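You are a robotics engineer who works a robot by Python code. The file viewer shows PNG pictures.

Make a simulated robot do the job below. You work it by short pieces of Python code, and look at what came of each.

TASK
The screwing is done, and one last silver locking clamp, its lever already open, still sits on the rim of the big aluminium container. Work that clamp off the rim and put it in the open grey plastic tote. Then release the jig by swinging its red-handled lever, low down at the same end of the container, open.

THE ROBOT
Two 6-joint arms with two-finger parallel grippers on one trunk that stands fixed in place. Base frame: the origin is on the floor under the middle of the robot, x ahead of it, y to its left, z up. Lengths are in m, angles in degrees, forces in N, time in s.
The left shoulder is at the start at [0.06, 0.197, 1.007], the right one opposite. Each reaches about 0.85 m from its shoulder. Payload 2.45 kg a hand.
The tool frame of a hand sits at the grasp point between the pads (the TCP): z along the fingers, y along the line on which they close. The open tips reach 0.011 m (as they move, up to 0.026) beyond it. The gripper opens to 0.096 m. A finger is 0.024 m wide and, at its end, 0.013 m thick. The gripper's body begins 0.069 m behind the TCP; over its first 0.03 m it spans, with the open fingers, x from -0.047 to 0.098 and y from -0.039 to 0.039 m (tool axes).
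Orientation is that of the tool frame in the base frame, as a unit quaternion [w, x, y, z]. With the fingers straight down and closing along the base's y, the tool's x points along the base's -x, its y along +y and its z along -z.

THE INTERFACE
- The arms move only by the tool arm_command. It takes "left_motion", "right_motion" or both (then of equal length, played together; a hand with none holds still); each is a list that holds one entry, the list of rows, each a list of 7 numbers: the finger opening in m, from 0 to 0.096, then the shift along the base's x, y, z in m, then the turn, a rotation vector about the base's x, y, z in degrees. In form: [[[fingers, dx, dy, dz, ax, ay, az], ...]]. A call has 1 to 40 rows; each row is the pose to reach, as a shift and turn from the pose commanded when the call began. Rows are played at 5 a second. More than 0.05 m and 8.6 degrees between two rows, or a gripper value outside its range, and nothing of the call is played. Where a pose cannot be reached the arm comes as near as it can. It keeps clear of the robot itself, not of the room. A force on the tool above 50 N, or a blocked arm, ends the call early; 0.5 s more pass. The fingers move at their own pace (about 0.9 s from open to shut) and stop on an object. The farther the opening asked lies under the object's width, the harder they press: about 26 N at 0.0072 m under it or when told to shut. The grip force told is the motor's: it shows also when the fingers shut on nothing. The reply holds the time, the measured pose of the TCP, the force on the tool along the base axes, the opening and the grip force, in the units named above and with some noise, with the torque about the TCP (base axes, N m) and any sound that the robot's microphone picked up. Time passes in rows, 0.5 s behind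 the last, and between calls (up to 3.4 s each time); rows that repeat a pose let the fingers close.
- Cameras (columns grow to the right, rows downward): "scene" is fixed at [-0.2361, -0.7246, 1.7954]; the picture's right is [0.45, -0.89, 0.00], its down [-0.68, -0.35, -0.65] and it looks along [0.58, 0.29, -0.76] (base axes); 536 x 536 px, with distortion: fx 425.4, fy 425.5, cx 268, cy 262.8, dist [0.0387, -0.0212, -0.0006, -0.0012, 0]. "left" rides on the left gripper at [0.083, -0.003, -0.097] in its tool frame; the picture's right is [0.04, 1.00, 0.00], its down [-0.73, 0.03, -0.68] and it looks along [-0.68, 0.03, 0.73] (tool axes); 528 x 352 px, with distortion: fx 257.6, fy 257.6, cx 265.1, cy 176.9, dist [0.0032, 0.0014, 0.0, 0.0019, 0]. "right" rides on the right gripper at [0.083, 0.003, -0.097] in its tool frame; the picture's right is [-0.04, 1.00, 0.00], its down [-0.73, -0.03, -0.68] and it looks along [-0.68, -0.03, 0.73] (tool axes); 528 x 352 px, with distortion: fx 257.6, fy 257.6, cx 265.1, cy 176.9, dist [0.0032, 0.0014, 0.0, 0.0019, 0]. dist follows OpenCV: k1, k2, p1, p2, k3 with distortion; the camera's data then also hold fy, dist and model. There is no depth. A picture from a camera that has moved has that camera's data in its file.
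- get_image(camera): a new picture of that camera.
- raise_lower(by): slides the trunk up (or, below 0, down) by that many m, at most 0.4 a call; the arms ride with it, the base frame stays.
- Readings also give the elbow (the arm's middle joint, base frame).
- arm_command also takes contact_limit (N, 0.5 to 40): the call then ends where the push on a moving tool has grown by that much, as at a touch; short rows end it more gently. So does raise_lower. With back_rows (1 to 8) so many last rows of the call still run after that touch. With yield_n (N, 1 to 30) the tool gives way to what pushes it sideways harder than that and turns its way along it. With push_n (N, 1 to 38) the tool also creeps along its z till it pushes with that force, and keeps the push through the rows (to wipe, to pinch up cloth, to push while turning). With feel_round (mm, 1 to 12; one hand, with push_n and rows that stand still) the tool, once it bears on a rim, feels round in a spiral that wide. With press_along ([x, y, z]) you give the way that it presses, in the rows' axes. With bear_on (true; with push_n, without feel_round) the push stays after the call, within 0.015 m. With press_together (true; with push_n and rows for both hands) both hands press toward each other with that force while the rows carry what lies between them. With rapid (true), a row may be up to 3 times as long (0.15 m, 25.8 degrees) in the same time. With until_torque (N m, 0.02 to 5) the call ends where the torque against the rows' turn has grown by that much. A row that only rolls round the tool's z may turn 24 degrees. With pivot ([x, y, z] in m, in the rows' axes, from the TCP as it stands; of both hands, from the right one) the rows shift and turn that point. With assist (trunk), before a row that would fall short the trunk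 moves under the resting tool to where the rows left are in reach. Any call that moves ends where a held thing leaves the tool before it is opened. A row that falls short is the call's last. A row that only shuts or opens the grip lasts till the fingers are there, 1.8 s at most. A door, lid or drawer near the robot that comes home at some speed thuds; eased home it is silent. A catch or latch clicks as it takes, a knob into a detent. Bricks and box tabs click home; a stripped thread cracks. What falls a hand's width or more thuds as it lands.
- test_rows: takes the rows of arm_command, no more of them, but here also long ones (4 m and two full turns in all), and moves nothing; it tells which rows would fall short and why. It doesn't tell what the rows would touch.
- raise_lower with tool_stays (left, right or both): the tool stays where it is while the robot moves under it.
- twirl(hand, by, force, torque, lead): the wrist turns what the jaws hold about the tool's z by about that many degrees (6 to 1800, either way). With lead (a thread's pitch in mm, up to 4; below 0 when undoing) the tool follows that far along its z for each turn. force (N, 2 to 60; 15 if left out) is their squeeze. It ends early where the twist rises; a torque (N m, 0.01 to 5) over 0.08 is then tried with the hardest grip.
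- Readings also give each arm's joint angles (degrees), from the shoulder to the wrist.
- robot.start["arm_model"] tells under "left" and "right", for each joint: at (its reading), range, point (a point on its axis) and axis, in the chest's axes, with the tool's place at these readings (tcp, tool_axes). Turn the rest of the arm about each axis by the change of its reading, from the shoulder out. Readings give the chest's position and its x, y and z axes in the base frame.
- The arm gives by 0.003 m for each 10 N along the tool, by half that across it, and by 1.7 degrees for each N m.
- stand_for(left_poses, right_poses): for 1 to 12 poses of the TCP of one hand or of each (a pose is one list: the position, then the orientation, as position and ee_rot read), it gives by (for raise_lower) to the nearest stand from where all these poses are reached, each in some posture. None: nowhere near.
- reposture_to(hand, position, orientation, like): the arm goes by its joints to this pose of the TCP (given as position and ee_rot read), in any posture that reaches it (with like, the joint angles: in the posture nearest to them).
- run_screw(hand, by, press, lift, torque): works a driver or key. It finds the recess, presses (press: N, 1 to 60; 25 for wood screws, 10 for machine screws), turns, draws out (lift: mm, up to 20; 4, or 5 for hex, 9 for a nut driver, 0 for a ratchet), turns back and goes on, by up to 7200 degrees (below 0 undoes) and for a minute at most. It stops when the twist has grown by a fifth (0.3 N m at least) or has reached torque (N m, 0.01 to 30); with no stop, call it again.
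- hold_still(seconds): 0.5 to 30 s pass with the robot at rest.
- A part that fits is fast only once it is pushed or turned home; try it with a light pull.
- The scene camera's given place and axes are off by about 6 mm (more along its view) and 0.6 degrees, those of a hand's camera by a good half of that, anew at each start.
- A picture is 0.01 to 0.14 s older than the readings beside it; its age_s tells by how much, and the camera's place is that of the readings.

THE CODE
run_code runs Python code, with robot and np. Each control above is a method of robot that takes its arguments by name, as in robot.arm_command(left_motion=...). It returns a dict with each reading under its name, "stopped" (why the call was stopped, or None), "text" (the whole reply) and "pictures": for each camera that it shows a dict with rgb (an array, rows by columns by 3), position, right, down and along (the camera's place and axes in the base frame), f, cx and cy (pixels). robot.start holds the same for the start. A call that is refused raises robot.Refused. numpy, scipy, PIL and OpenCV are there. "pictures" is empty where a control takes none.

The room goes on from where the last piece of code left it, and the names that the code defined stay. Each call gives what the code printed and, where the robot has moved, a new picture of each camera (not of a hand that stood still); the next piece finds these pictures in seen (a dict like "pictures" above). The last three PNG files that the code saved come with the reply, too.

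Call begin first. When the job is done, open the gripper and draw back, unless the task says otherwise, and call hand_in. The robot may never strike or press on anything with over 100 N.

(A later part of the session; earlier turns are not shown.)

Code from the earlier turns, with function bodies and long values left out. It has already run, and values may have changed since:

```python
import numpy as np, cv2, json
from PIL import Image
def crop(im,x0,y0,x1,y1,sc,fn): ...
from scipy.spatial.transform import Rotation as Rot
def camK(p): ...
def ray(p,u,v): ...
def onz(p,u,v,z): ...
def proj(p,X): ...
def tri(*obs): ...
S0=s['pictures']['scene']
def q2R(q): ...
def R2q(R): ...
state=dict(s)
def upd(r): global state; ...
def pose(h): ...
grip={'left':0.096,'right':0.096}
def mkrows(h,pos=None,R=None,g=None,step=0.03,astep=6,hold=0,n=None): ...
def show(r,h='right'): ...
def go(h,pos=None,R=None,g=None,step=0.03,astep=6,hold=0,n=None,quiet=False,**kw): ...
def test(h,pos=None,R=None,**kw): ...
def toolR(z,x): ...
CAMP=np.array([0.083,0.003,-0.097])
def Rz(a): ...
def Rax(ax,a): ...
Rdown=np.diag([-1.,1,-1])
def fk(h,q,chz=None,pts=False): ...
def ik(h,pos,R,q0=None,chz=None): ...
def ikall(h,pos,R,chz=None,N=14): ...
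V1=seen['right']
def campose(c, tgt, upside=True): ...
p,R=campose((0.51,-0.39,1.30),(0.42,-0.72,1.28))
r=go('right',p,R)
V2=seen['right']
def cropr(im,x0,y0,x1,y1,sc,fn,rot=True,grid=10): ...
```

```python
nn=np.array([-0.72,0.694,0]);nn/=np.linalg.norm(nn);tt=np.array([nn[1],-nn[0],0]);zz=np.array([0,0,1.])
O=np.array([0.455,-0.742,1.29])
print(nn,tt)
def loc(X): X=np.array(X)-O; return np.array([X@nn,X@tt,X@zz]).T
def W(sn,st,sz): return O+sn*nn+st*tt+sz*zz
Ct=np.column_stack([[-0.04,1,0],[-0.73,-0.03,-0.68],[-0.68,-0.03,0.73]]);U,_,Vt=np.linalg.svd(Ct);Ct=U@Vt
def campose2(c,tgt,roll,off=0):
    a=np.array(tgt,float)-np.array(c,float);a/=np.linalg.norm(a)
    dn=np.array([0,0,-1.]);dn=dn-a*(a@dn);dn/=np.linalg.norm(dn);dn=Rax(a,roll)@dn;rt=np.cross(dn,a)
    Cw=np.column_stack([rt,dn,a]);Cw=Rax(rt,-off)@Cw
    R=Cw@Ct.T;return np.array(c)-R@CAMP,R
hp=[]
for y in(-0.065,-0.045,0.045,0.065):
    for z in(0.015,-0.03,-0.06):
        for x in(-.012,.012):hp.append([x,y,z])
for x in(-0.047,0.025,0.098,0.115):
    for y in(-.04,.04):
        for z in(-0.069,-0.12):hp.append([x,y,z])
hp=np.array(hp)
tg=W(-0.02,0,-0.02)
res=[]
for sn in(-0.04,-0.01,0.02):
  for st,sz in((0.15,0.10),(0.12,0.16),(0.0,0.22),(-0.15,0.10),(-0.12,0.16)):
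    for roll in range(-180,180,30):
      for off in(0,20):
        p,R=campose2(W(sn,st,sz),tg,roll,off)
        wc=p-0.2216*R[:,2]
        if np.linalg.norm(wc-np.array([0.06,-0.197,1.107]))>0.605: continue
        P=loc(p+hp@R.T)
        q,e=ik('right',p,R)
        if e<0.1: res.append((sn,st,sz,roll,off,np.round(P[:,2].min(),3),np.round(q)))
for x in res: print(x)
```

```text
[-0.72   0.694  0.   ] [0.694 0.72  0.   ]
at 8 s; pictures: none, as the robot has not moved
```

```python
res=[]
import time;t0=time.time()
for sn in(0.0,0.02,0.04,0.07):
  for st,sz in((0.22,0.04),(0.18,0.08),(0.12,0.16),(0.05,0.20),(-0.12,0.16),(0.08,0.24)):
    best=[]
    for roll in range(-180,180,20):
      for off in(-15,0,15,28):
        p,R=campose2(W(sn,st,sz),tg,roll,off)
        wc=p-0.2216*R[:,2]
        d=np.linalg.norm(wc-np.array([0.06,-0.197,1.107]))
        best.append((round(d,3),roll,off))
    best.sort();d,roll,off=best[0]
    p,R=campose2(W(sn,st,sz),tg,roll,off);P=loc(p+hp@R.T);q,e=ik('right',p,R)
    print(sn,st,sz,best[0],round(e,2),np.round(q),loc(p),round(P[:,2].min(),3))
```

```text
0.0 0.22 0.04 (np.float64(0.559), -80, -15) 5.46 [ 24.  58.   0.   2. -87.  49. 166.] [-0.0482  0.1044  0.0149] -0.051
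0.0 0.18 0.08 (np.float64(0.57), -80, -15) 4.68 [ 27.  44.   0.  20. -76.  47. 172.] [-0.0495  0.0747  0.0273] -0.037
0.0 0.12 0.16 (np.float64(0.605), -60, -15) 5.45 [ 31.  45.   0.   2. -53.  54. 172.] [-0.0463  0.0421  0.07  ] 0.023
0.0 0.05 0.2 (np.float64(0.631), -60, -15) 1.04 [ 37.  40.   0.   2. -28.  58. 172.] [-0.0483  0.0177  0.0863] 0.054
0.0 -0.12 0.16 (np.float64(0.651), 80, -15) 2.25 [ 61.  36.   0.  13.  34.  56. 170.] [-0.0492 -0.0539  0.0625] 0.014
0.0 0.08 0.24 (np.float64(0.654), -60, -15) 4.67 [ 33.  38.   0.   2. -37.  59. 172.] [-0.0453  0.0342  0.1297] 0.094
0.02 0.22 0.04 (np.float64(0.54), -80, -15) 7.35 [ 24.  41.   0.  30. -88.  44. 172.] [-0.0383  0.1091  0.0153] -0.051
0.02 0.18 0.08 (np.float64(0.549), -60, -15) 8.42 [ 27.  52.   0.   2. -76.  44. 172.] [-0.0373  0.0735  0.0391] -0.035
0.02 0.12 0.16 (np.float64(0.582), -60, -15) 3.74 [ 30.  45.   0.   2. -50.  51. 172.] [-0.0383  0.0488  0.0715] 0.024
0.02 0.05 0.2 (np.float64(0.61), -40, -15) 2.33 [ 38.  40.   0.   2. -27.  55. 172.] [-0.0379  0.0163  0.0913] 0.061
0.02 -0.12 0.16 (np.float64(0.629), 80, -15) 1.23 [ 60.  27.   0.  31.  31.  44. 172.] [-0.0395 -0.0607  0.0638] 0.015
0.02 0.08 0.24 (np.float64(0.635), -60, -15) 0.89 [ 32.  32.   0.  13. -32.  53. 171.] [-0.0353  0.0427  0.1311] 0.094
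0.04 0.22 0.04 (np.float64(0.522), -60, -15) 11.21 [ 25.  56.   0.   2. -88.  40. 172.] [-0.024   0.1102  0.0279] -0.06
0.04 0.18 0.08 (np.float64(0.529), -60, -15) 9.16 [ 28.  52.   0.   2. -74.  40. 172.] [-0.0281  0.0795  0.0405] -0.035
0.04 0.12 0.16 (np.float64(0.564), -60, -15) 5.04 [ 35.  25.   0.  39. -44.  32. 172.] [-0.0289  0.0555  0.074 ] 0.025
0.04 0.05 0.2 (np.float64(0.591), -20, -15) 6.76 [ 40.  39.   0.   2. -25.  52. 172.] [-0.0255  0.0118  0.0972] 0.062
0.04 -0.12 0.16 (np.float64(0.61), 60, -15) 0.0 [ 63.  25.   0.  38.  55.  42. 145.] [-0.0291 -0.0564  0.0735] 0.026
0.04 0.08 0.24 (np.float64(0.613), -40, -15) 3.06 [ 33.  37.   0.   2. -34.  55. 172.] [-0.0221  0.0374  0.1369] 0.101
0.07 0.22 0.04 (np.float64(0.494), -60, 0) 12.42 [ 20.  55.   0.   2. -89.  57. 172.] [0.0188 0.1065 0.0118] -0.064
0.07 0.18 0.08 (np.float64(0.503), -60, -15) 0.0 [ 31.  16.   0.  86.  33. -45.  79.] [-0.012   0.0893  0.0433] -0.033
0.07 0.12 0.16 (np.float64(0.535), -40, -15) 10.27 [ 40.  20.   0.  47. -36.  18. 172.] [-0.0098  0.0539  0.0853] 0.024
0.07 0.05 0.2 (np.float64(0.561), -20, -15) 4.75 [ 45.  12.   0.  60. -17.  13. 172.] [-0.0098  0.0201  0.1049] 0.062
0.07 -0.12 0.16 (np.float64(0.579), 60, -15) 0.0 [ 61.  15.   0.  57.  62.  25. 139.] [-0.0121 -0.0661  0.0783] 0.027
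0.07 0.08 0.24 (np.float64(0.586), -40, -15) 2.25 [ 36.  16.   0.  44. -28.  31. 172.] [-0.0044  0.0462  0.1419] 0.1
at 8 s; pictures: none, as the robot has not moved
```

```python
aa=-nn
def graspR(th): 
    th=np.radians(th);return toolR(np.cos(th)*aa+np.sin(th)*zz,np.sin(th)*aa-np.cos(th)*zz)
print(loc([0.3079,-0.6019,1.256]),loc([0.4236,-0.7207,1.263]),loc([0.4316,-0.7649,1.229]),loc([0.4715,-0.7554,1.3077]),loc([0.4993,-0.7447,1.2918]),loc([0.3804,-0.6835,1.3206]))
Rg=graspR(45)
G=W(0.08,0,-0.032)
for nm,p in(('grasp',G),('pre',G-0.10*Rg[:,2]),('lift',G+0.09*zz),('back',G+0.09*zz+0.13*nn)):
    for chz in(1.1046,1.0):
        print(nm,chz,[np.round(q) for q in ikall('right',p,Rg,chz)])
```

```text
[ 0.2031 -0.0012 -0.034 ] [ 0.0374 -0.0065 -0.027 ] [ 0.001  -0.0327 -0.061 ] [-0.0212  0.0018  0.0177] [-0.0338  0.0288  0.0018] [ 0.0943 -0.0097  0.0306]
grasp 1.1046 [array([  58.,   27.,    0.,  104.,  -19., -101.,   -0.])]
grasp 1.0 [array([ 55.,  15.,   0., 101., -17., -86.,   2.])]
pre 1.1046 []
pre 1.0 [array([  60.,   15.,    0.,  120.,  -20., -105.,   -0.])]
lift 1.1046 [array([ 56.,  16.,   0., 101., -17., -88.,   2.])]
lift 1.0 [array([ 52.,   8.,   0.,  93., -17., -71.,   4.])]
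back 1.1046 [array([  62.,   -0.,    0.,  130.,  -21., -102.,    3.])]
back 1.0 [array([ 58., -12.,   0., 121., -19., -80.,   6.])]
at 8 s; pictures: none, as the robot has not moved
```

```python
p0,R0c=pose('right')
r=go('right',[0.52,-0.36,1.29],R0c,quiet=True)
Rf=Rz(-15)@Rax([0,1,0],-50)@Rdown
test('right',[0.62,-0.22,1.29],Rf)
r=go('right',[0.62,-0.22,1.29],Rf)
r=upd(robot.raise_lower(by=-0.14));show(r)
Rmid=Rz(30)@Rg
for p in([0.50,-0.28,1.25],[0.55,-0.25,1.25]):
    print([np.round(q) for q in ikall('right',p,Rmid)])
```

```text
every row is in reach
t 13.1 stopped None
   position [0.62, -0.2176, 1.2912]
   ee_rot [0.419, 0.121, 0.898, -0.055]
   force [0.8, 0.0, 0.1]
   torque [-0.01, -0.01, -0.02]
   gripper_width 0.0959
   gripper_force 0.1
   joint angles [-19.1, 16.8, 0.0, 82.2, -55.0, 50.1, 50.3]
   elbow [0.1843, -0.26, 1.4119]
  > right joints allow a turn about the tool's z of: [120.0, -220.0]
  > trunk travel left (down, up): [-0.582, 0.008]
  > chest position: [0.0004, -0.0008, 1.1046]
t 15.3 stopped None
   position [0.6193, -0.2172, 1.1532]
   ee_rot [0.419, 0.121, 0.898, -0.054]
   force [-0.6, -0.1, -0.9]
   torque [-0.03, 0.0, -0.01]
   gripper_width 0.0959
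   gripper_force 0.0
   joint angles [-19.1, 16.7, 0.0, 82.3, -55.0, 50.1, 50.4]
   elbow [0.1826, -0.2612, 1.2728]
  > trunk travel left (down, up): [-0.442, 0.148]
  > chest position: [0.0004, -0.0013, 0.9662]
[array([ -0.,   7.,   0., 133.,  -4., -96., -25.])]
[array([ -5.,  16.,   0., 123.,  -1., -95., -28.])]
at 15 s; pictures: scene, right, left
```

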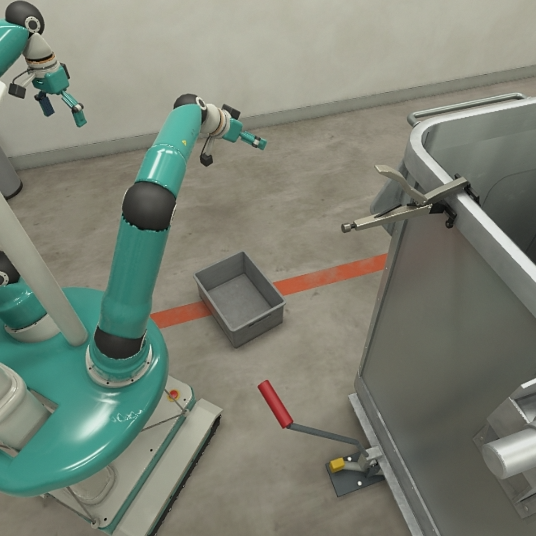

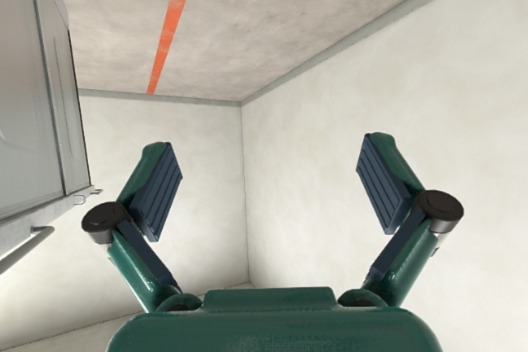

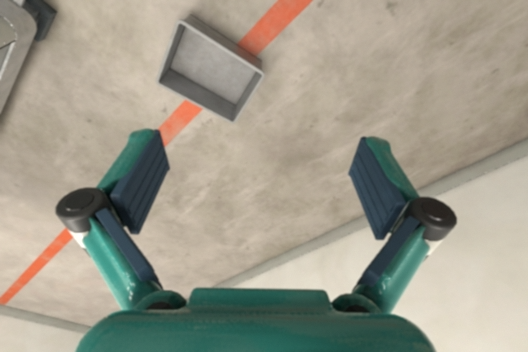

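```python
pm=np.array([0.55,-0.25,1.25])
r=upd(robot.reposture_to(hand='right',position=pm.tolist(),orientation=R2q(Rmid),like=[-5,16,0,123,-1,-95,-28]));show(r)
```

```text
Traceback (most recent call last):
  File "code15", line 3, in <module>
    r=upd(robot.reposture_to(hand='right',position=pm.tolist(),orientation=R2q(Rmid),like=[-5,16,0,123,-1,-95,-28]));show(r)
          ~~~~~~~~~~~~~~~~~~^^^^^^^^^^^^^^^^^^^^^^^^^^^^^^^^^^^^^^^^^^^^^^^^^^^^^^^^^^^^^^^^^^^^^^^^^^^^^^^^^^^^^^^
Refused: it found no way there; nothing moved
at 15 s; pictures: scene
```

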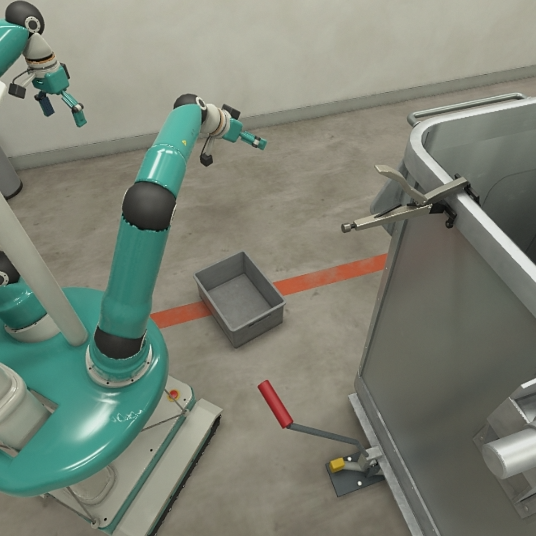

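```python
def jrows(h,qs,g=None,step=0.035,astep=6.5):
    q0=np.array(state[h+'_joint angles'],float);pA,RA=fk(h,q0)
    if g is None:g=grip[h]
    rows=[];pts=[]
    for q1 in qs:
        q1=np.array(q1,float);n=1
        while True:
            Ps=[fk(h,q0+(q1-q0)*i/n) for i in range(n+1)]
            ok=all(np.linalg.norm(Ps[i+1][0]-Ps[i][0])<step and np.degrees(Rot.from_matrix(Ps[i+1][1]@Ps[i][1].T).magnitude())<astep for i in range(n))
            if ok:break
            n+=1
        for p,R in Ps[1:]:
            rows.append([float(g)]+(p-pA).tolist()+np.degrees(Rot.from_matrix(R@RA.T).as_rotvec()).tolist());pts.append(p)
        q0=q1
    return rows,np.array(pts)
rows,pts=jrows('right',[[-12,16,0,100,-5,25,0],[-10,16,0,108,-5,-25,0],[-5,16,0,123,-1,-95,-28]])
print(len(rows));print(pts)
print(robot.test_rows(right_motion=[rows[:40]])['text'])
```

```text
25
[[ 0.6147 -0.2011  1.1338]
 [ 0.6106 -0.1848  1.115 ]
 [ 0.606  -0.1695  1.0988]
 [ 0.6013 -0.1554  1.0849]
 [ 0.5969 -0.1428  1.0733]
 [ 0.5931 -0.1321  1.0635]
 [ 0.59   -0.1234  1.0552]
 [ 0.5876 -0.1171  1.0479]
 [ 0.6026 -0.118   1.0582]
 [ 0.6159 -0.1199  1.07  ]
 [ 0.6272 -0.1228  1.0832]
 [ 0.6364 -0.1267  1.0975]
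 [ 0.6435 -0.1314  1.1126]
 [ 0.6482 -0.137   1.1285]
 [ 0.6505 -0.1433  1.1448]
 [ 0.6501 -0.1521  1.1569]
 [ 0.6475 -0.1618  1.1691]
 [ 0.6428 -0.1721  1.181 ]
 [ 0.636  -0.1829  1.1925]
 [ 0.627  -0.1942  1.2036]
 [ 0.6159 -0.2057  1.214 ]
 [ 0.6027 -0.2172  1.2236]
 [ 0.5876 -0.2286  1.2323]
 [ 0.5705 -0.2396  1.24  ]
 [ 0.5517 -0.2503  1.2466]]
every row is in reach
at 15 s; pictures: scene
```

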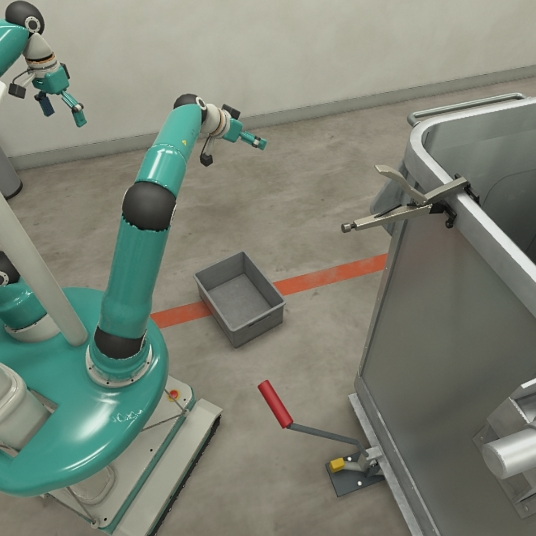

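```python
r=upd(robot.arm_command(right_motion=[rows]));show(r)
```

```text
t 20.9 stopped None
   position [0.5527, -0.2493, 1.2433]
   ee_rot [0.915, 0.047, 0.384, -0.116]
   force [0.4, -0.8, -0.2]
   torque [0.03, -0.01, 0.02]
   gripper_width 0.0959
   gripper_force 0.1
   joint angles [-5.0, 16.1, 0.0, 123.0, -0.8, -95.2, -28.0]
   elbow [0.1847, -0.2953, 1.2625]
  > right joints allow a turn about the tool's z of: [200.0, -140.0]
  > trunk travel left (down, up): [-0.442, 0.148]
  > chest position: [0.0008, -0.0014, 0.9661]
at 21 s; pictures: scene, right
```

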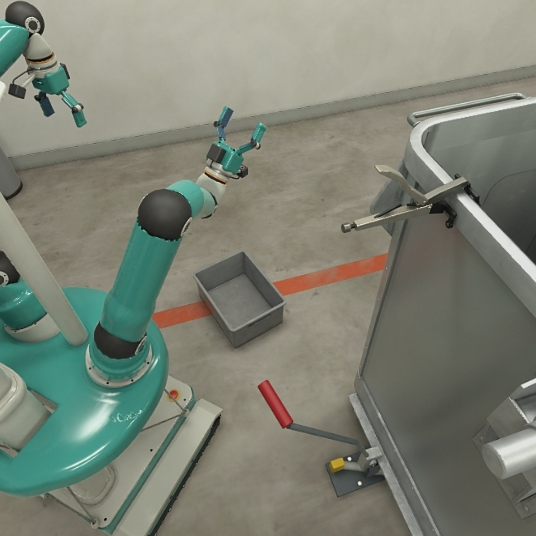

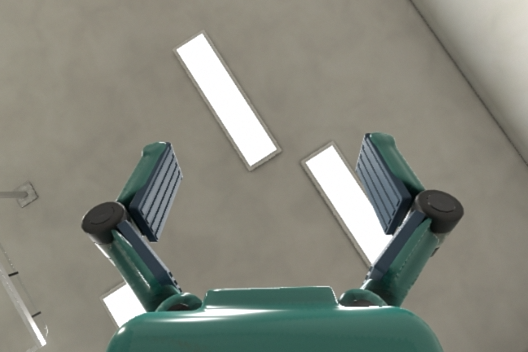

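```python
p1=W(0.15,0.13,-0.11);print(p1,np.round(ik('right',p1,Rg)[0]))
test('right',p1,Rg)
r=go('right',p1,Rg)
V3=seen['right'] if False else None
```

```text
[ 0.4372 -0.5443  1.18  ] [  38.   13.    0.  123.   -8. -104.  -16.]
every row is in reach
t 23.5 stopped None
   position [0.4354, -0.5441, 1.1822]
   ee_rot [0.857, 0.141, 0.353, -0.349]
   force [1.0, -0.4, 0.4]
   torque [0.03, 0.0, 0.0]
   gripper_width 0.0959
   gripper_force 0.2
   joint angles [37.8, 13.1, 0.0, 123.1, -8.4, -103.6, -16.5]
   elbow [0.1517, -0.3673, 1.2447]
  > right joints allow a turn about the tool's z of: [180.0, -150.0]
  > trunk travel left (down, up): [-0.442, 0.148]
  > chest position: [0.0006, -0.0013, 0.9661]
at 23 s; pictures: scene, right
```

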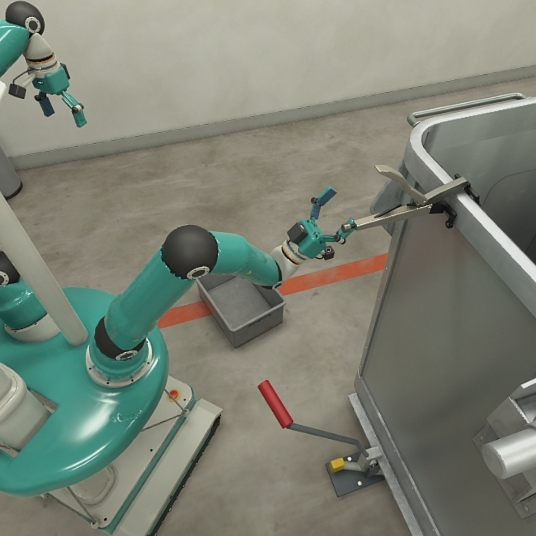

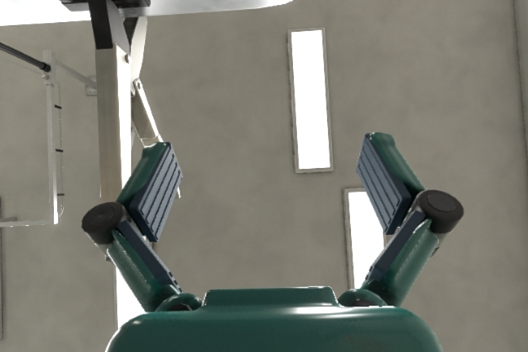

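```python
V3=seen['right']
p1=W(0.085,0.085,-0.125);print(p1,np.round(ik('right',p1,Rg)[0]))
r=go('right',p1,Rg,step=0.015)
V4=robot.get_image(camera='right')['pictures']['right']
cropr(V4['rgb'],60,0,260,140,6,'a.png',rot=False)
```

```text
[ 0.4528 -0.6218  1.165 ] [ 45.  21.   0. 108. -12. -97. -10.]
t 25.0 stopped None
   position [0.4538, -0.6221, 1.1642]
   ee_rot [0.857, 0.142, 0.354, -0.346]
   force [-0.6, -0.8, -0.4]
   torque [-0.04, 0.0, 0.02]
   gripper_width 0.0959
   gripper_force 0.1
   joint angles [45.1, 21.3, 0.0, 107.8, -11.9, -97.3, -9.7]
   elbow [0.1654, -0.4051, 1.212]
  > right joints allow a turn about the tool's z of: [180.0, -160.0]
  > trunk travel left (down, up): [-0.442, 0.148]
  > chest position: [0.0008, -0.0016, 0.9661]
at 25 s; pictures: scene, right, a.png
```

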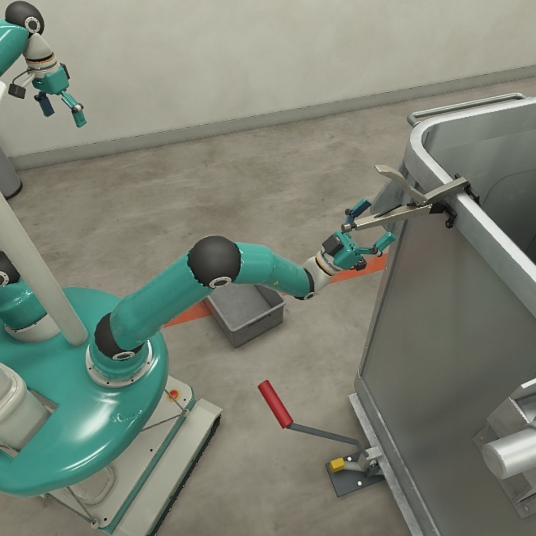

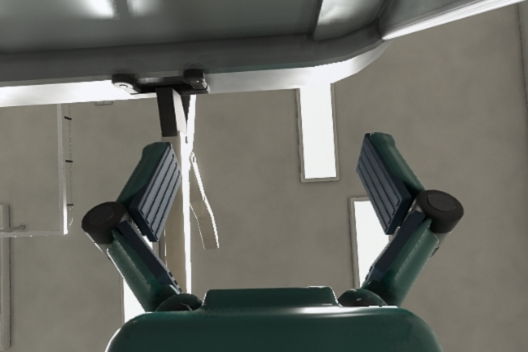

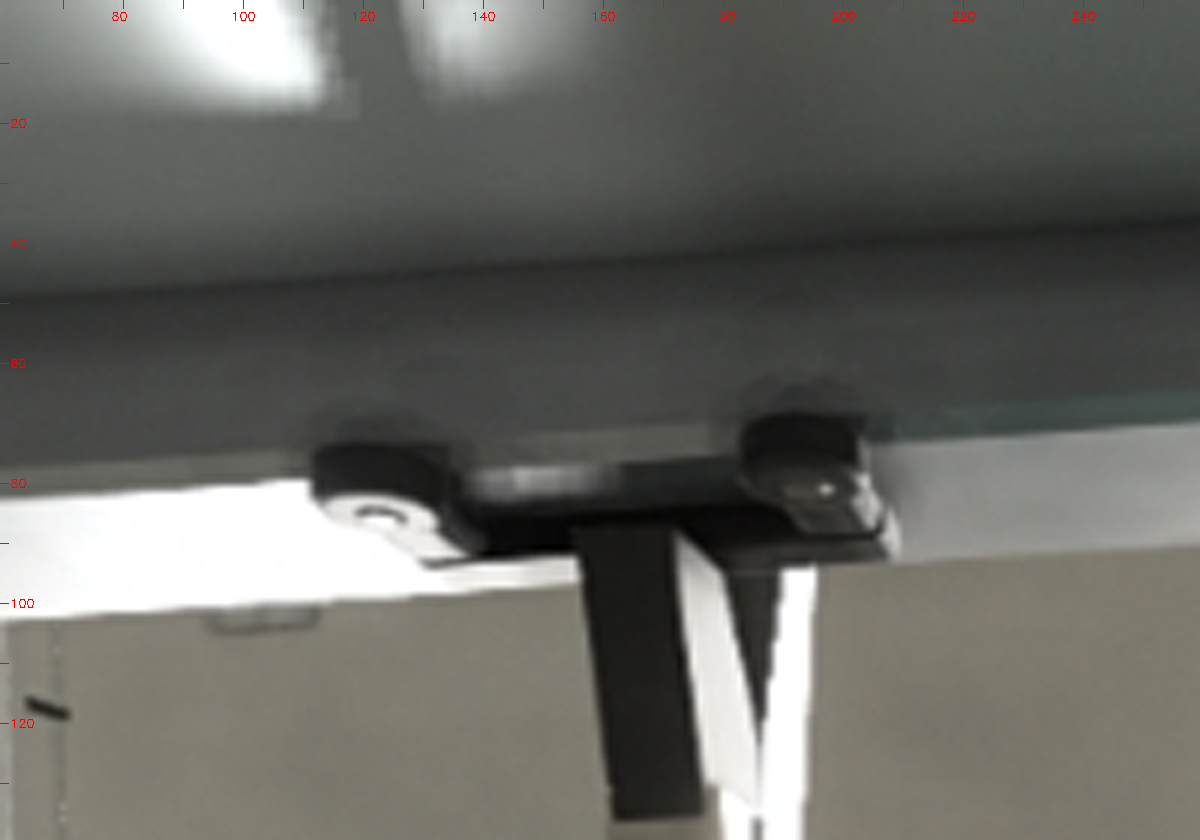

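```python
p1=W(0.115,0.0,-0.11);print(p1,np.round(ik('right',p1,Rg)[0]))
r=go('right',p1,Rg,step=0.015)
V5=robot.get_image(camera='right')['pictures']['right']
cropr(V5['rgb'],180,0,360,290,4,'a.png',rot=False)
```

```text
[ 0.3722 -0.6622  1.18  ] [ 58.  15.   0. 111. -18. -97.   1.]
t 26.8 stopped None
   position [0.3726, -0.662, 1.1786]
   ee_rot [0.858, 0.144, 0.355, -0.343]
   force [0.0, -0.3, -0.3]
   torque [-0.03, 0.0, 0.0]
   gripper_width 0.0959
   gripper_force 0.1
   joint angles [57.7, 15.1, 0.0, 110.9, -18.4, -96.8, 1.4]
   elbow [0.1245, -0.4032, 1.2284]
  > right joints allow a turn about the tool's z of: [170.0, -170.0]
  > trunk travel left (down, up): [-0.442, 0.148]
  > chest position: [0.0007, -0.0015, 0.9661]
at 27 s; pictures: scene, right, a.png
```

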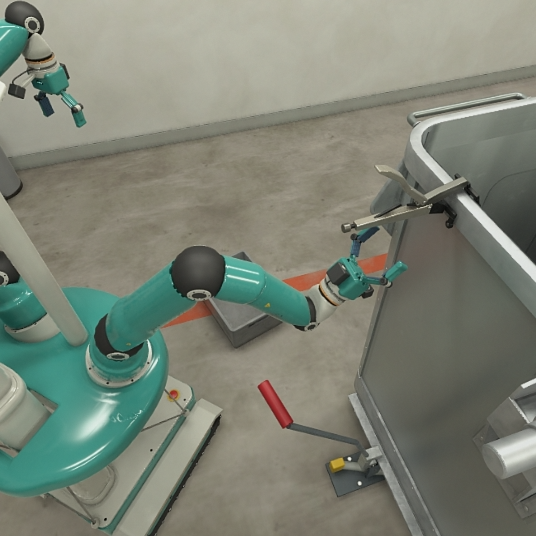

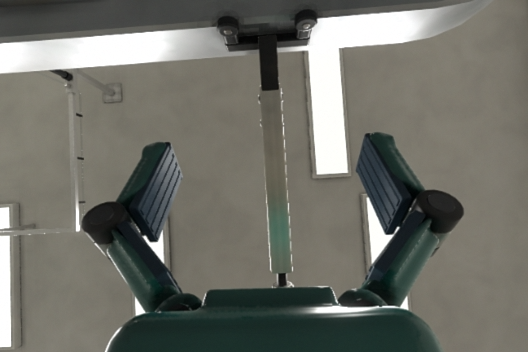

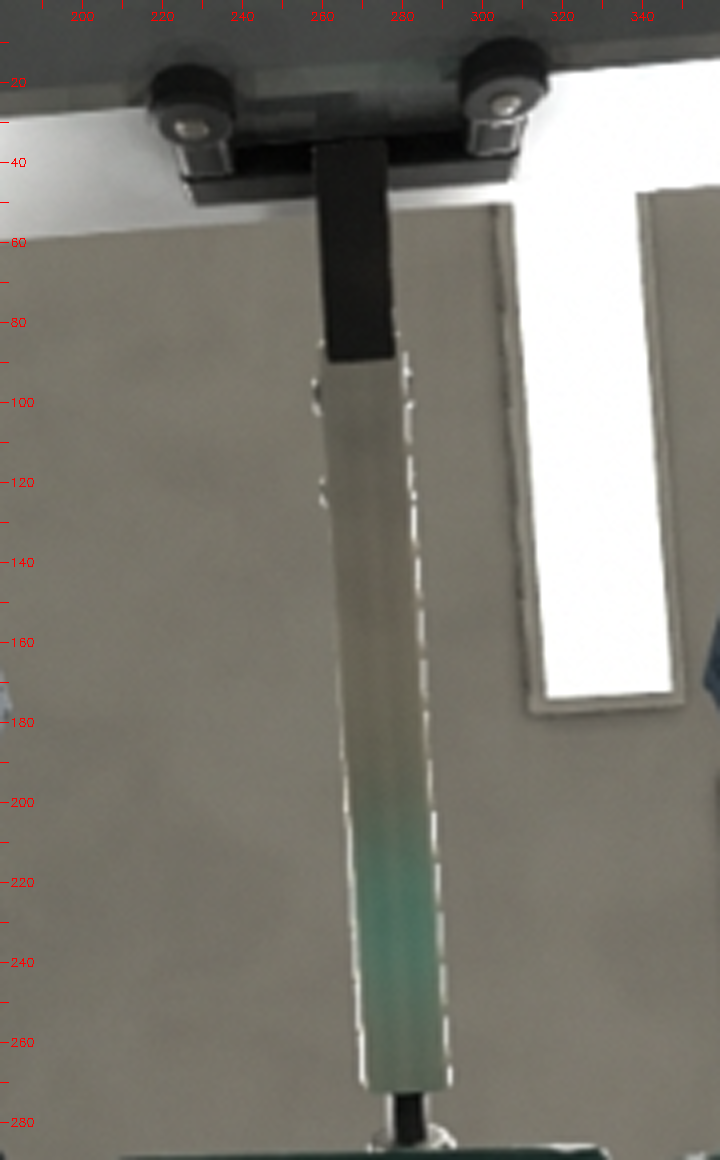

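```python
def pt(name,*o):
    X,e=tri(*o);print(name,X,loc(X),e);return X
A=pt('black/body junction bottom mid',(V5,269.8,89.2),(V4,169.2,135.5),(V3,103,49))
A2=pt('same + V2',(V5,278,88.8),(V4,177,135),(V2,270.5,151))
pt('black front bottom',(V5,267,34.5),(V4,163.5,87.5))
Pf=pt('pad far',(V5,227.3,31),(V4,122.5,85.3),(V2,278.5,144),(S0,447.5,223.5))
Pn=pt('pad near',(V5,305.5,25.3),(V4,194.5,81),(V2,301.5,137.5))
print(Pn-Pf, np.degrees(np.arctan2((Pn-Pf)[1],(Pn-Pf)[0])),np.degrees(np.arctan2(tt[1],tt[0])))
pt('body end bottom (-t side)',(V5,270.5,272.5),(S0,356.5,230))
for z in(A[2],A[2]+0.003):
    e1=onz(V5,281,272.5,z);print(loc(e1), loc(onz(V5,270.7,100,z)), np.linalg.norm(onz(V5,270,270,z)-onz(V5,291.5,270,z)))
```

```text
black/body junction bottom mid [ 0.4223 -0.7069  1.2527] [ 0.0479  0.0026 -0.0373] [0.0016 0.0007 0.0017]
same + V2 [ 0.4289 -0.7014  1.2483] [ 0.0469  0.0111 -0.0417] [0.0021 0.0017 0.0029]
black front bottom [ 0.4502 -0.734   1.2426] [ 0.009   0.0024 -0.0474] [0.0012 0.0012]
pad far [ 0.4294 -0.757   1.2318] [ 0.008  -0.0285 -0.0582] [0.0025 0.0043 0.0033 0.0062]
pad near [ 0.4693 -0.7126  1.2307] [ 0.0102  0.0311 -0.0593] [0.0015 0.0014 0.0006]
[ 0.0398  0.0444 -0.0011] 48.11300418055502 46.053410475424904
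body end bottom (-t side) [ 0.3216 -0.6164  1.2424] [ 0.1832 -0.0022 -0.0476] [0.0036 0.0036]
[ 0.1903  0.0068 -0.0373] [ 0.0549  0.0032 -0.0373] 0.016600327443569558
[ 0.1913  0.0068 -0.0343] [ 0.0539  0.0032 -0.0343] 0.01684634256043518
at 27 s; pictures: none, as the robot has not moved
```

```python
Rg2=Rz(-1.3)@Rg
Gc=W(0.080,0.004,-0.030)
Gt=Gc-0.008*Rg2[:,2]
r=go('right',Gt-0.05*Rg2[:,2],Rg2,g=0.06,step=0.012,quiet=True)
r=go('right',Gt,Rg2,step=0.008,contact_limit=5,hold=2)
print(Gt)
V6=robot.get_image(camera='right')['pictures']['right']
S1=robot.get_image(camera='scene')['pictures']['scene']
cropr(S1['rgb'],320,155,490,275,6,'a.png',rot=False)
```

```text
t 30.5 stopped None
   position [0.3959, -0.6808, 1.2531]
   ee_rot [0.852, 0.146, 0.355, -0.357]
   force [0.0, 0.1, 0.2]
   torque [-0.02, 0.02, 0.01]
   gripper_width 0.06
   gripper_force 0.1
   joint angles [53.6, 11.1, 0.0, 100.2, -15.7, -81.5, 0.8]
   elbow [0.1177, -0.3835, 1.2403]
  > right joints allow a turn about the tool's z of: [170.0, -170.0]
  > trunk travel left (down, up): [-0.442, 0.148]
  > chest position: [0.0006, -0.0015, 0.9661]
[ 0.3962 -0.6796  1.2543]
at 30 s; pictures: scene, right, a.png
```

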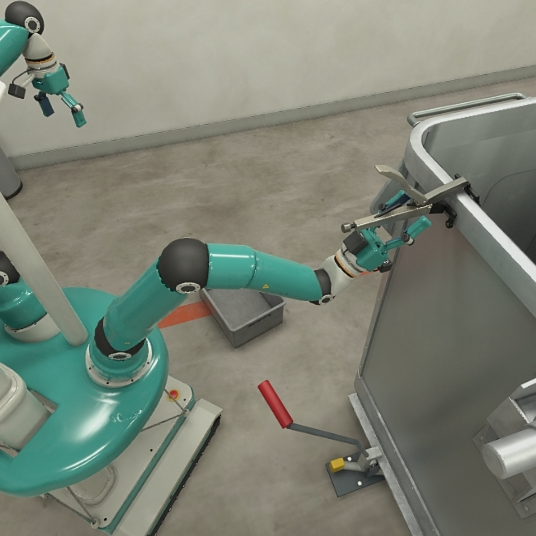

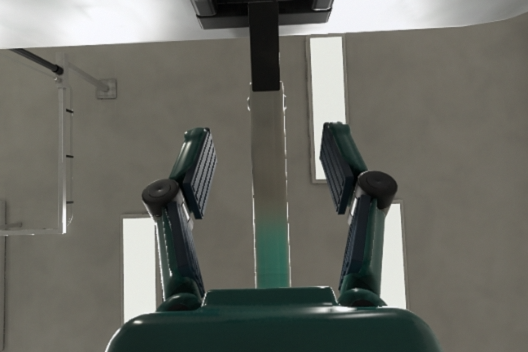

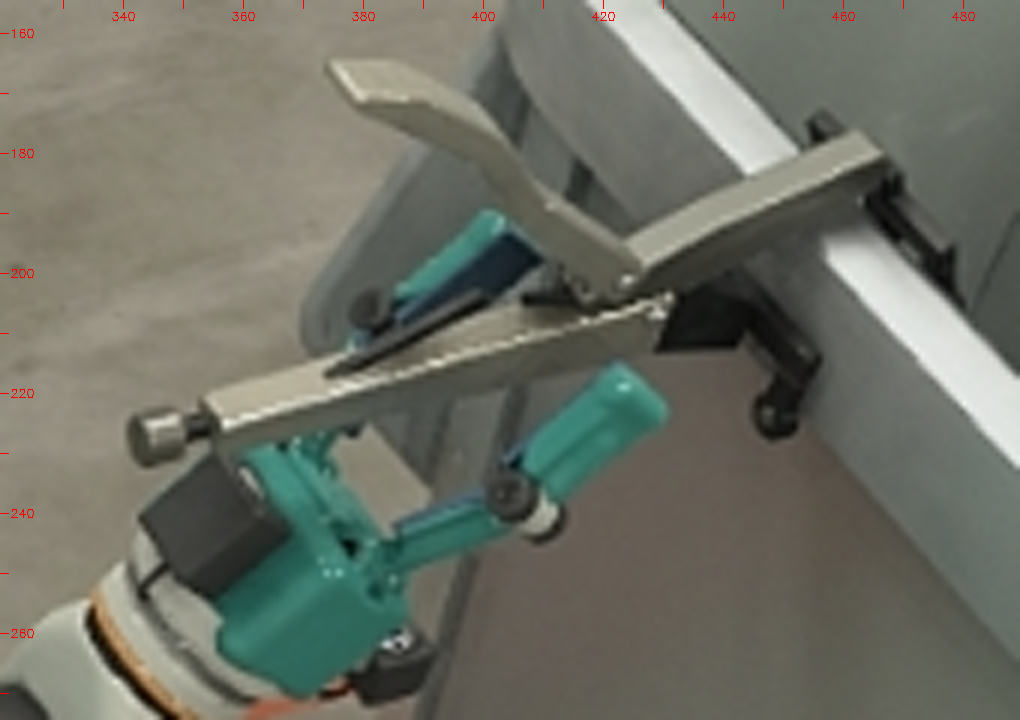

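```python
pt('junction',(V6,265.8,91.3),(V5,269.8,89.2),(V4,169.2,135.5))
def fingers(h,gs,**kw):
    r=upd(robot.arm_command(**{h+'_motion':[[[float(g),0,0,0,0,0,0] for g in gs]]},**kw));grip[h]=gs[-1];show(r,h);return r
r=fingers('right',[0.045,0.032,0.024,0.024])
r=fingers('right',[0.016,0.008,0.0,0.0,0.0,0.0])
S1=robot.get_image(camera='scene')['pictures']['scene']
cropr(S1['rgb'],320,155,490,275,6,'a.png',rot=False)
```

```text
junction [ 0.4231 -0.7057  1.2511] [ 0.0482  0.0039 -0.0389] [0.0017 0.0017 0.    ]
t 31.9 stopped None
   position [0.3959, -0.6809, 1.2533]
   ee_rot [0.852, 0.146, 0.356, -0.356]
   force [0.0, -0.2, -0.3]
   torque [0.0, 0.02, -0.02]
   gripper_width 0.0239
   gripper_force 0.1
   joint angles [53.6, 11.1, 0.0, 100.1, -15.8, -81.4, 0.8]
   elbow [0.1207, -0.3811, 1.2431]
  > right joints allow a turn about the tool's z of: [170.0, -170.0]
  > trunk travel left (down, up): [-0.442, 0.148]
  > chest position: [0.0006, -0.0014, 0.9661]
t 33.6 stopped None
   position [0.3974, -0.6798, 1.2554]
   ee_rot [0.853, 0.147, 0.355, -0.354]
   force [1.9, 0.9, 2.0]
   torque [-0.06, 0.01, 0.03]
   gripper_width 0.0171
   gripper_force 22.9
   joint angles [53.5, 11.3, 0.0, 100.0, -15.5, -81.5, 1.0]
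   elbow [0.1221, -0.3837, 1.2423]
  > right joints allow a turn about the tool's z of: [170.0, -170.0]
  > trunk travel left (down, up): [-0.442, 0.148]
  > chest position: [0.0007, -0.0012, 0.9661]
at 34 s; pictures: scene, right, a.png
```

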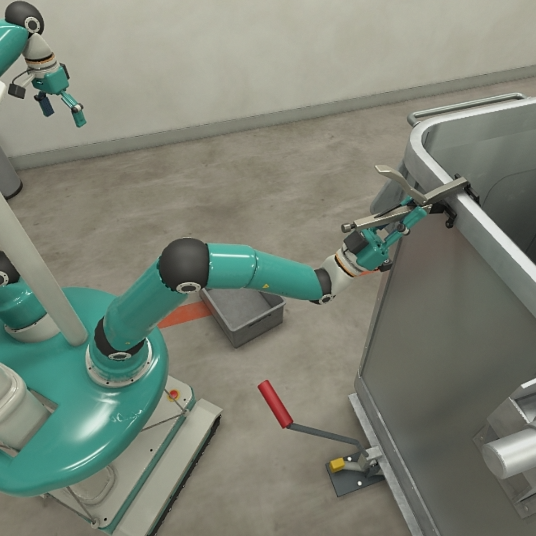

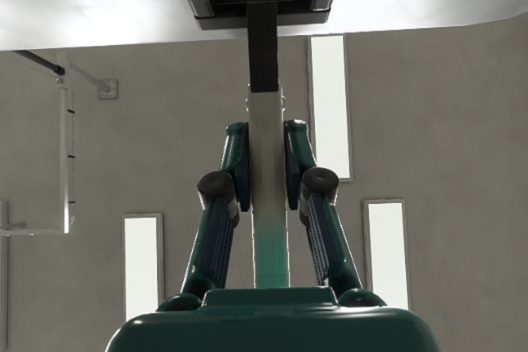

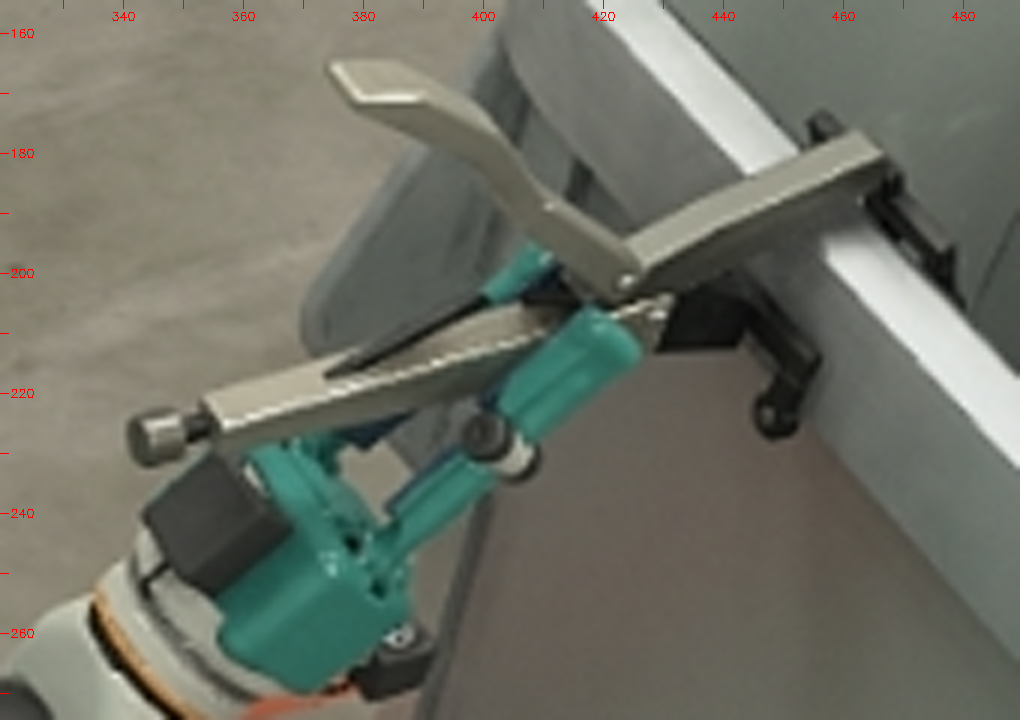

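```python
pG,RG=pose('right')
def ft(r,h='right'):
    F=np.array(r[h+'_force']);T=np.array(r[h+'_torque']);p,R=pose(h)
    print('loc',loc(p),'drot',np.round((lambda v:[v@nn,v@tt,v@zz])(np.degrees(Rot.from_matrix(R@RG.T).as_rotvec())),1),'F ntz',np.round([F@nn,F@tt,F@zz],1),'T',np.round([T@nn,T@tt,T@zz],2),'w',r[h+'_gripper_width'],r['stopped'])
def rel(h,d=(0,0,0),rv=(0,0,0),n=2,hold=3,**kw):
    d=np.array(d,float);rv=np.array(rv,float)
    rows=[[float(grip[h])]+(d*(i+1)/n).tolist()+(rv*(i+1)/n).tolist() for i in range(n)];rows+=[rows[-1]]*hold
    return upd(robot.arm_command(**{h+'_motion':[rows]},**kw))
for i in range(3):
    r=rel('right',0.003*zz,contact_limit=10);ft(r)
    if r['stopped'] or abs(r['right_force'][2])>11:break
S1=robot.get_image(camera='scene')['pictures']['scene']
cropr(S1['rgb'],320,145,490,275,6,'a.png',rot=False)
```

```text
loc [ 0.0853  0.0049 -0.0353] drot [-0.   0.3 -0. ] F ntz [ 1.5  1.6 -4.1] T [0.07 0.   0.07] w 0.0171 None
loc [ 0.084   0.0033 -0.0349] drot [-0.1  0.6 -0. ] F ntz [ 3.9  0.1 -6.8] T [0.02 0.16 0.04] w 0.0171 None
loc [ 0.0858  0.0031 -0.0294] drot [-0.2  0.1 -0.1] F ntz [-0.1 -0.1 -4.4] T [-0.02  0.09 -0.01] w 0.0171 None
at 37 s; pictures: scene, right, a.png
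```

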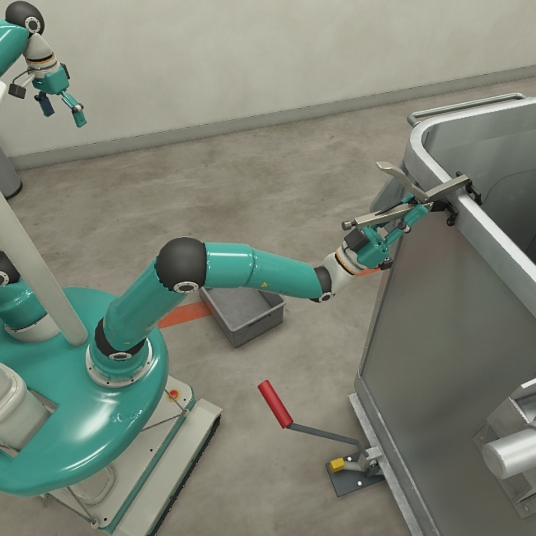

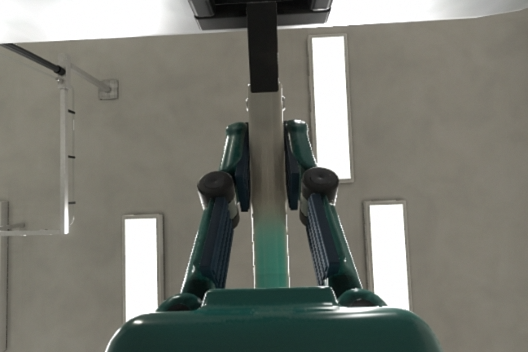

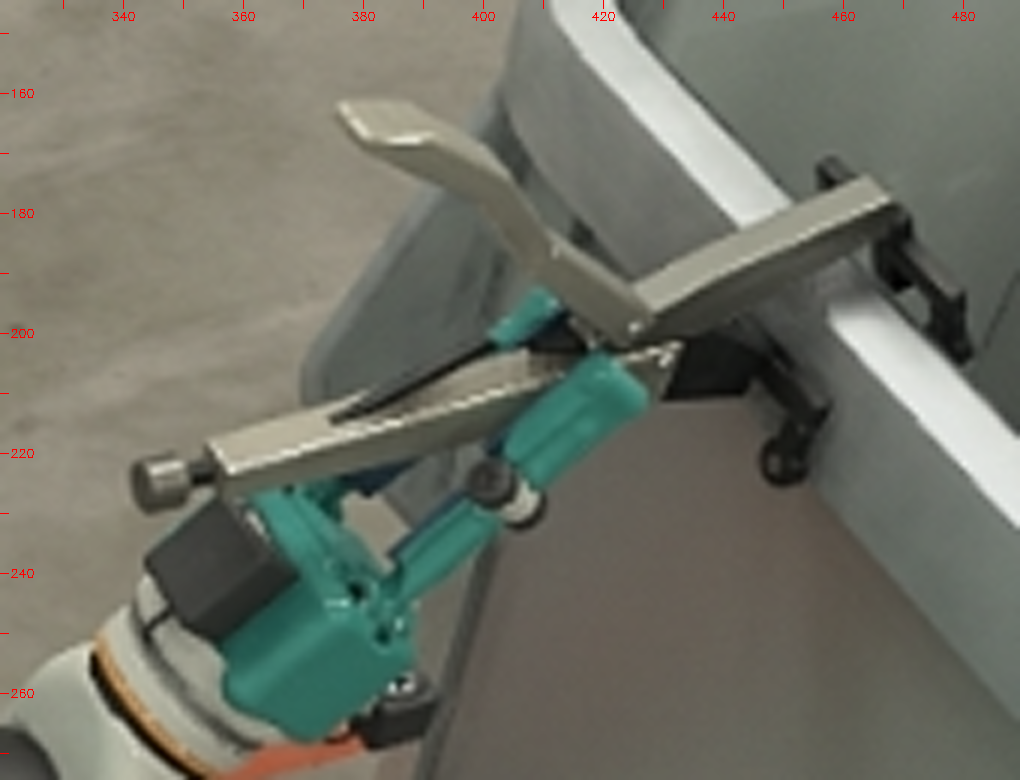

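```python
for i in range(5):
    r=rel('right',0.006*zz+(0.001*nn if i<2 else 0),contact_limit=5);ft(r)
    F=np.array(r['right_force'])
    if r['stopped'] or np.linalg.norm(F-[0,0,-4.4])>3:break
S1=robot.get_image(camera='scene')['pictures']['scene']
cropr(S1['rgb'],330,135,510,265,6,'a.png',rot=False)
```

```text
loc [ 0.0855  0.0026 -0.0223] drot [-0.2  0.1 -0.1] F ntz [ 0.3  0.3 -4.3] T [0.01 0.06 0.01] w 0.0171 None
loc [ 0.0865  0.003  -0.016 ] drot [-0.2  0.1 -0.1] F ntz [-0.2  1.  -4.9] T [0.01 0.11 0.  ] w 0.0171 None
loc [ 0.0857  0.0035 -0.0103] drot [-0.2  0.1 -0.1] F ntz [-0.1 -0.1 -5.3] T [0.02 0.12 0.03] w 0.0171 None
loc [ 0.087   0.002  -0.0036] drot [-0.2  0.1 -0.1] F ntz [ 0.3 -0.8 -5.7] T [-0.01  0.06 -0.02] w 0.0171 None
loc [0.0859 0.0034 0.0035] drot [-0.2  0.1 -0.1] F ntz [-0.1 -0.5 -5.6] T [ 0.01  0.07 -0.01] w 0.0171 None
at 43 s; pictures: scene, right, a.png
```

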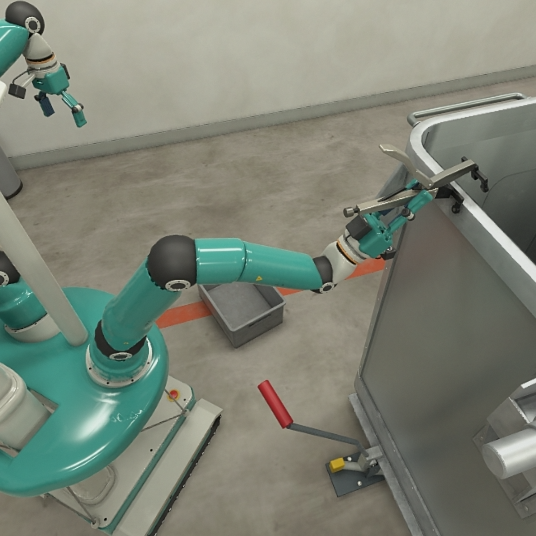

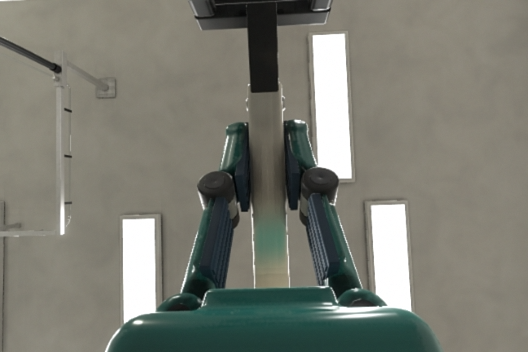

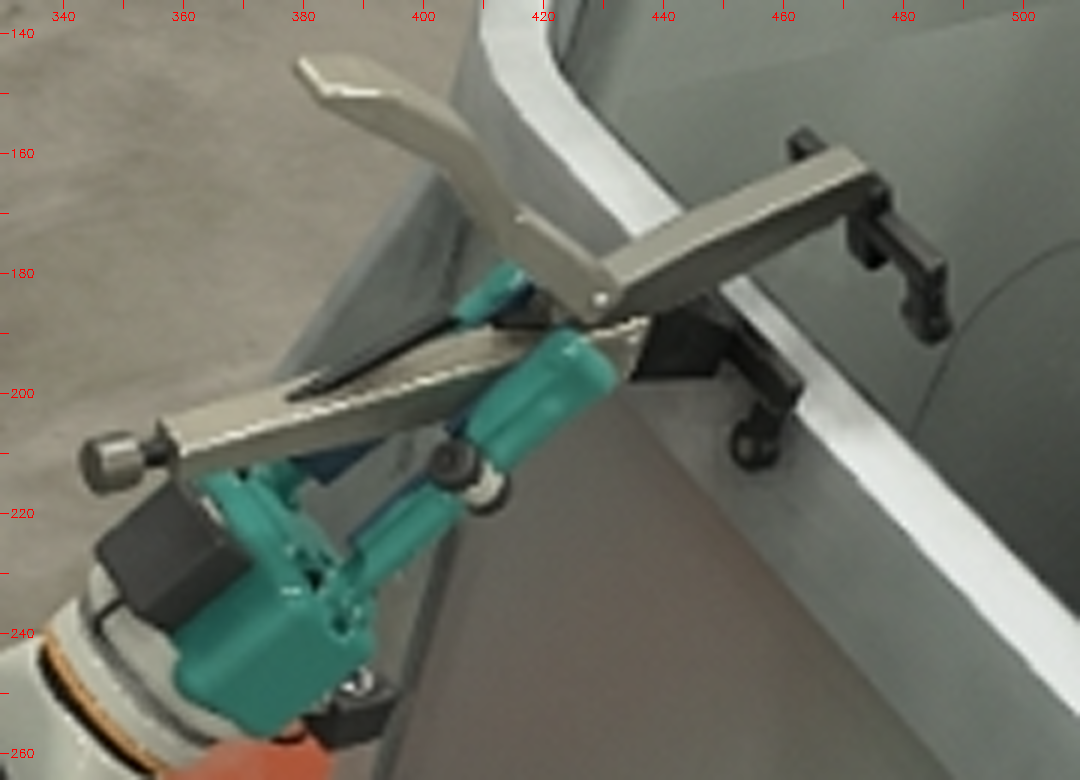

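```python
r=rel('right',0.045*zz+0.003*nn,n=8,contact_limit=5);ft(r)
if not r['stopped']:
    r=rel('right',0.07*nn,n=10,contact_limit=5);ft(r)
if not r['stopped']:
    r=rel('right',0.07*nn+0.04*tt,n=6);ft(r)
show(r)
```

```text
loc [0.0889 0.003  0.0467] drot [-0.2  0.1 -0.1] F ntz [-0.5  0.3 -5.3] T [-0.01  0.06  0.  ] w 0.0171 None
loc [0.1602 0.0024 0.047 ] drot [-0.2  0.1 -0.1] F ntz [-0.1 -0.6 -4.3] T [0.01 0.09 0.01] w 0.0171 None
loc [0.2305 0.043  0.0481] drot [-0.2  0.1 -0.1] F ntz [ 0.4 -0.6 -5. ] T [-0.01  0.06  0.04] w 0.0171 None
t 51.3 stopped None
   position [0.3189, -0.5511, 1.3381]
   ee_rot [0.853, 0.149, 0.355, -0.354]
   force [-0.7, -0.2, -5.0]
   torque [0.05, 0.04, 0.04]
   gripper_width 0.0171
   gripper_force 23.1
   joint angles [46.1, -18.2, 0.0, 123.9, -11.9, -74.4, -4.7]
   elbow [0.0114, -0.2619, 1.2939]
  > right joints allow a turn about the tool's z of: [170.0, -160.0]
  > trunk travel left (down, up): [-0.442, 0.148]
  > chest position: [0.0006, -0.0016, 0.9661]
at 51 s; pictures: scene, right
```

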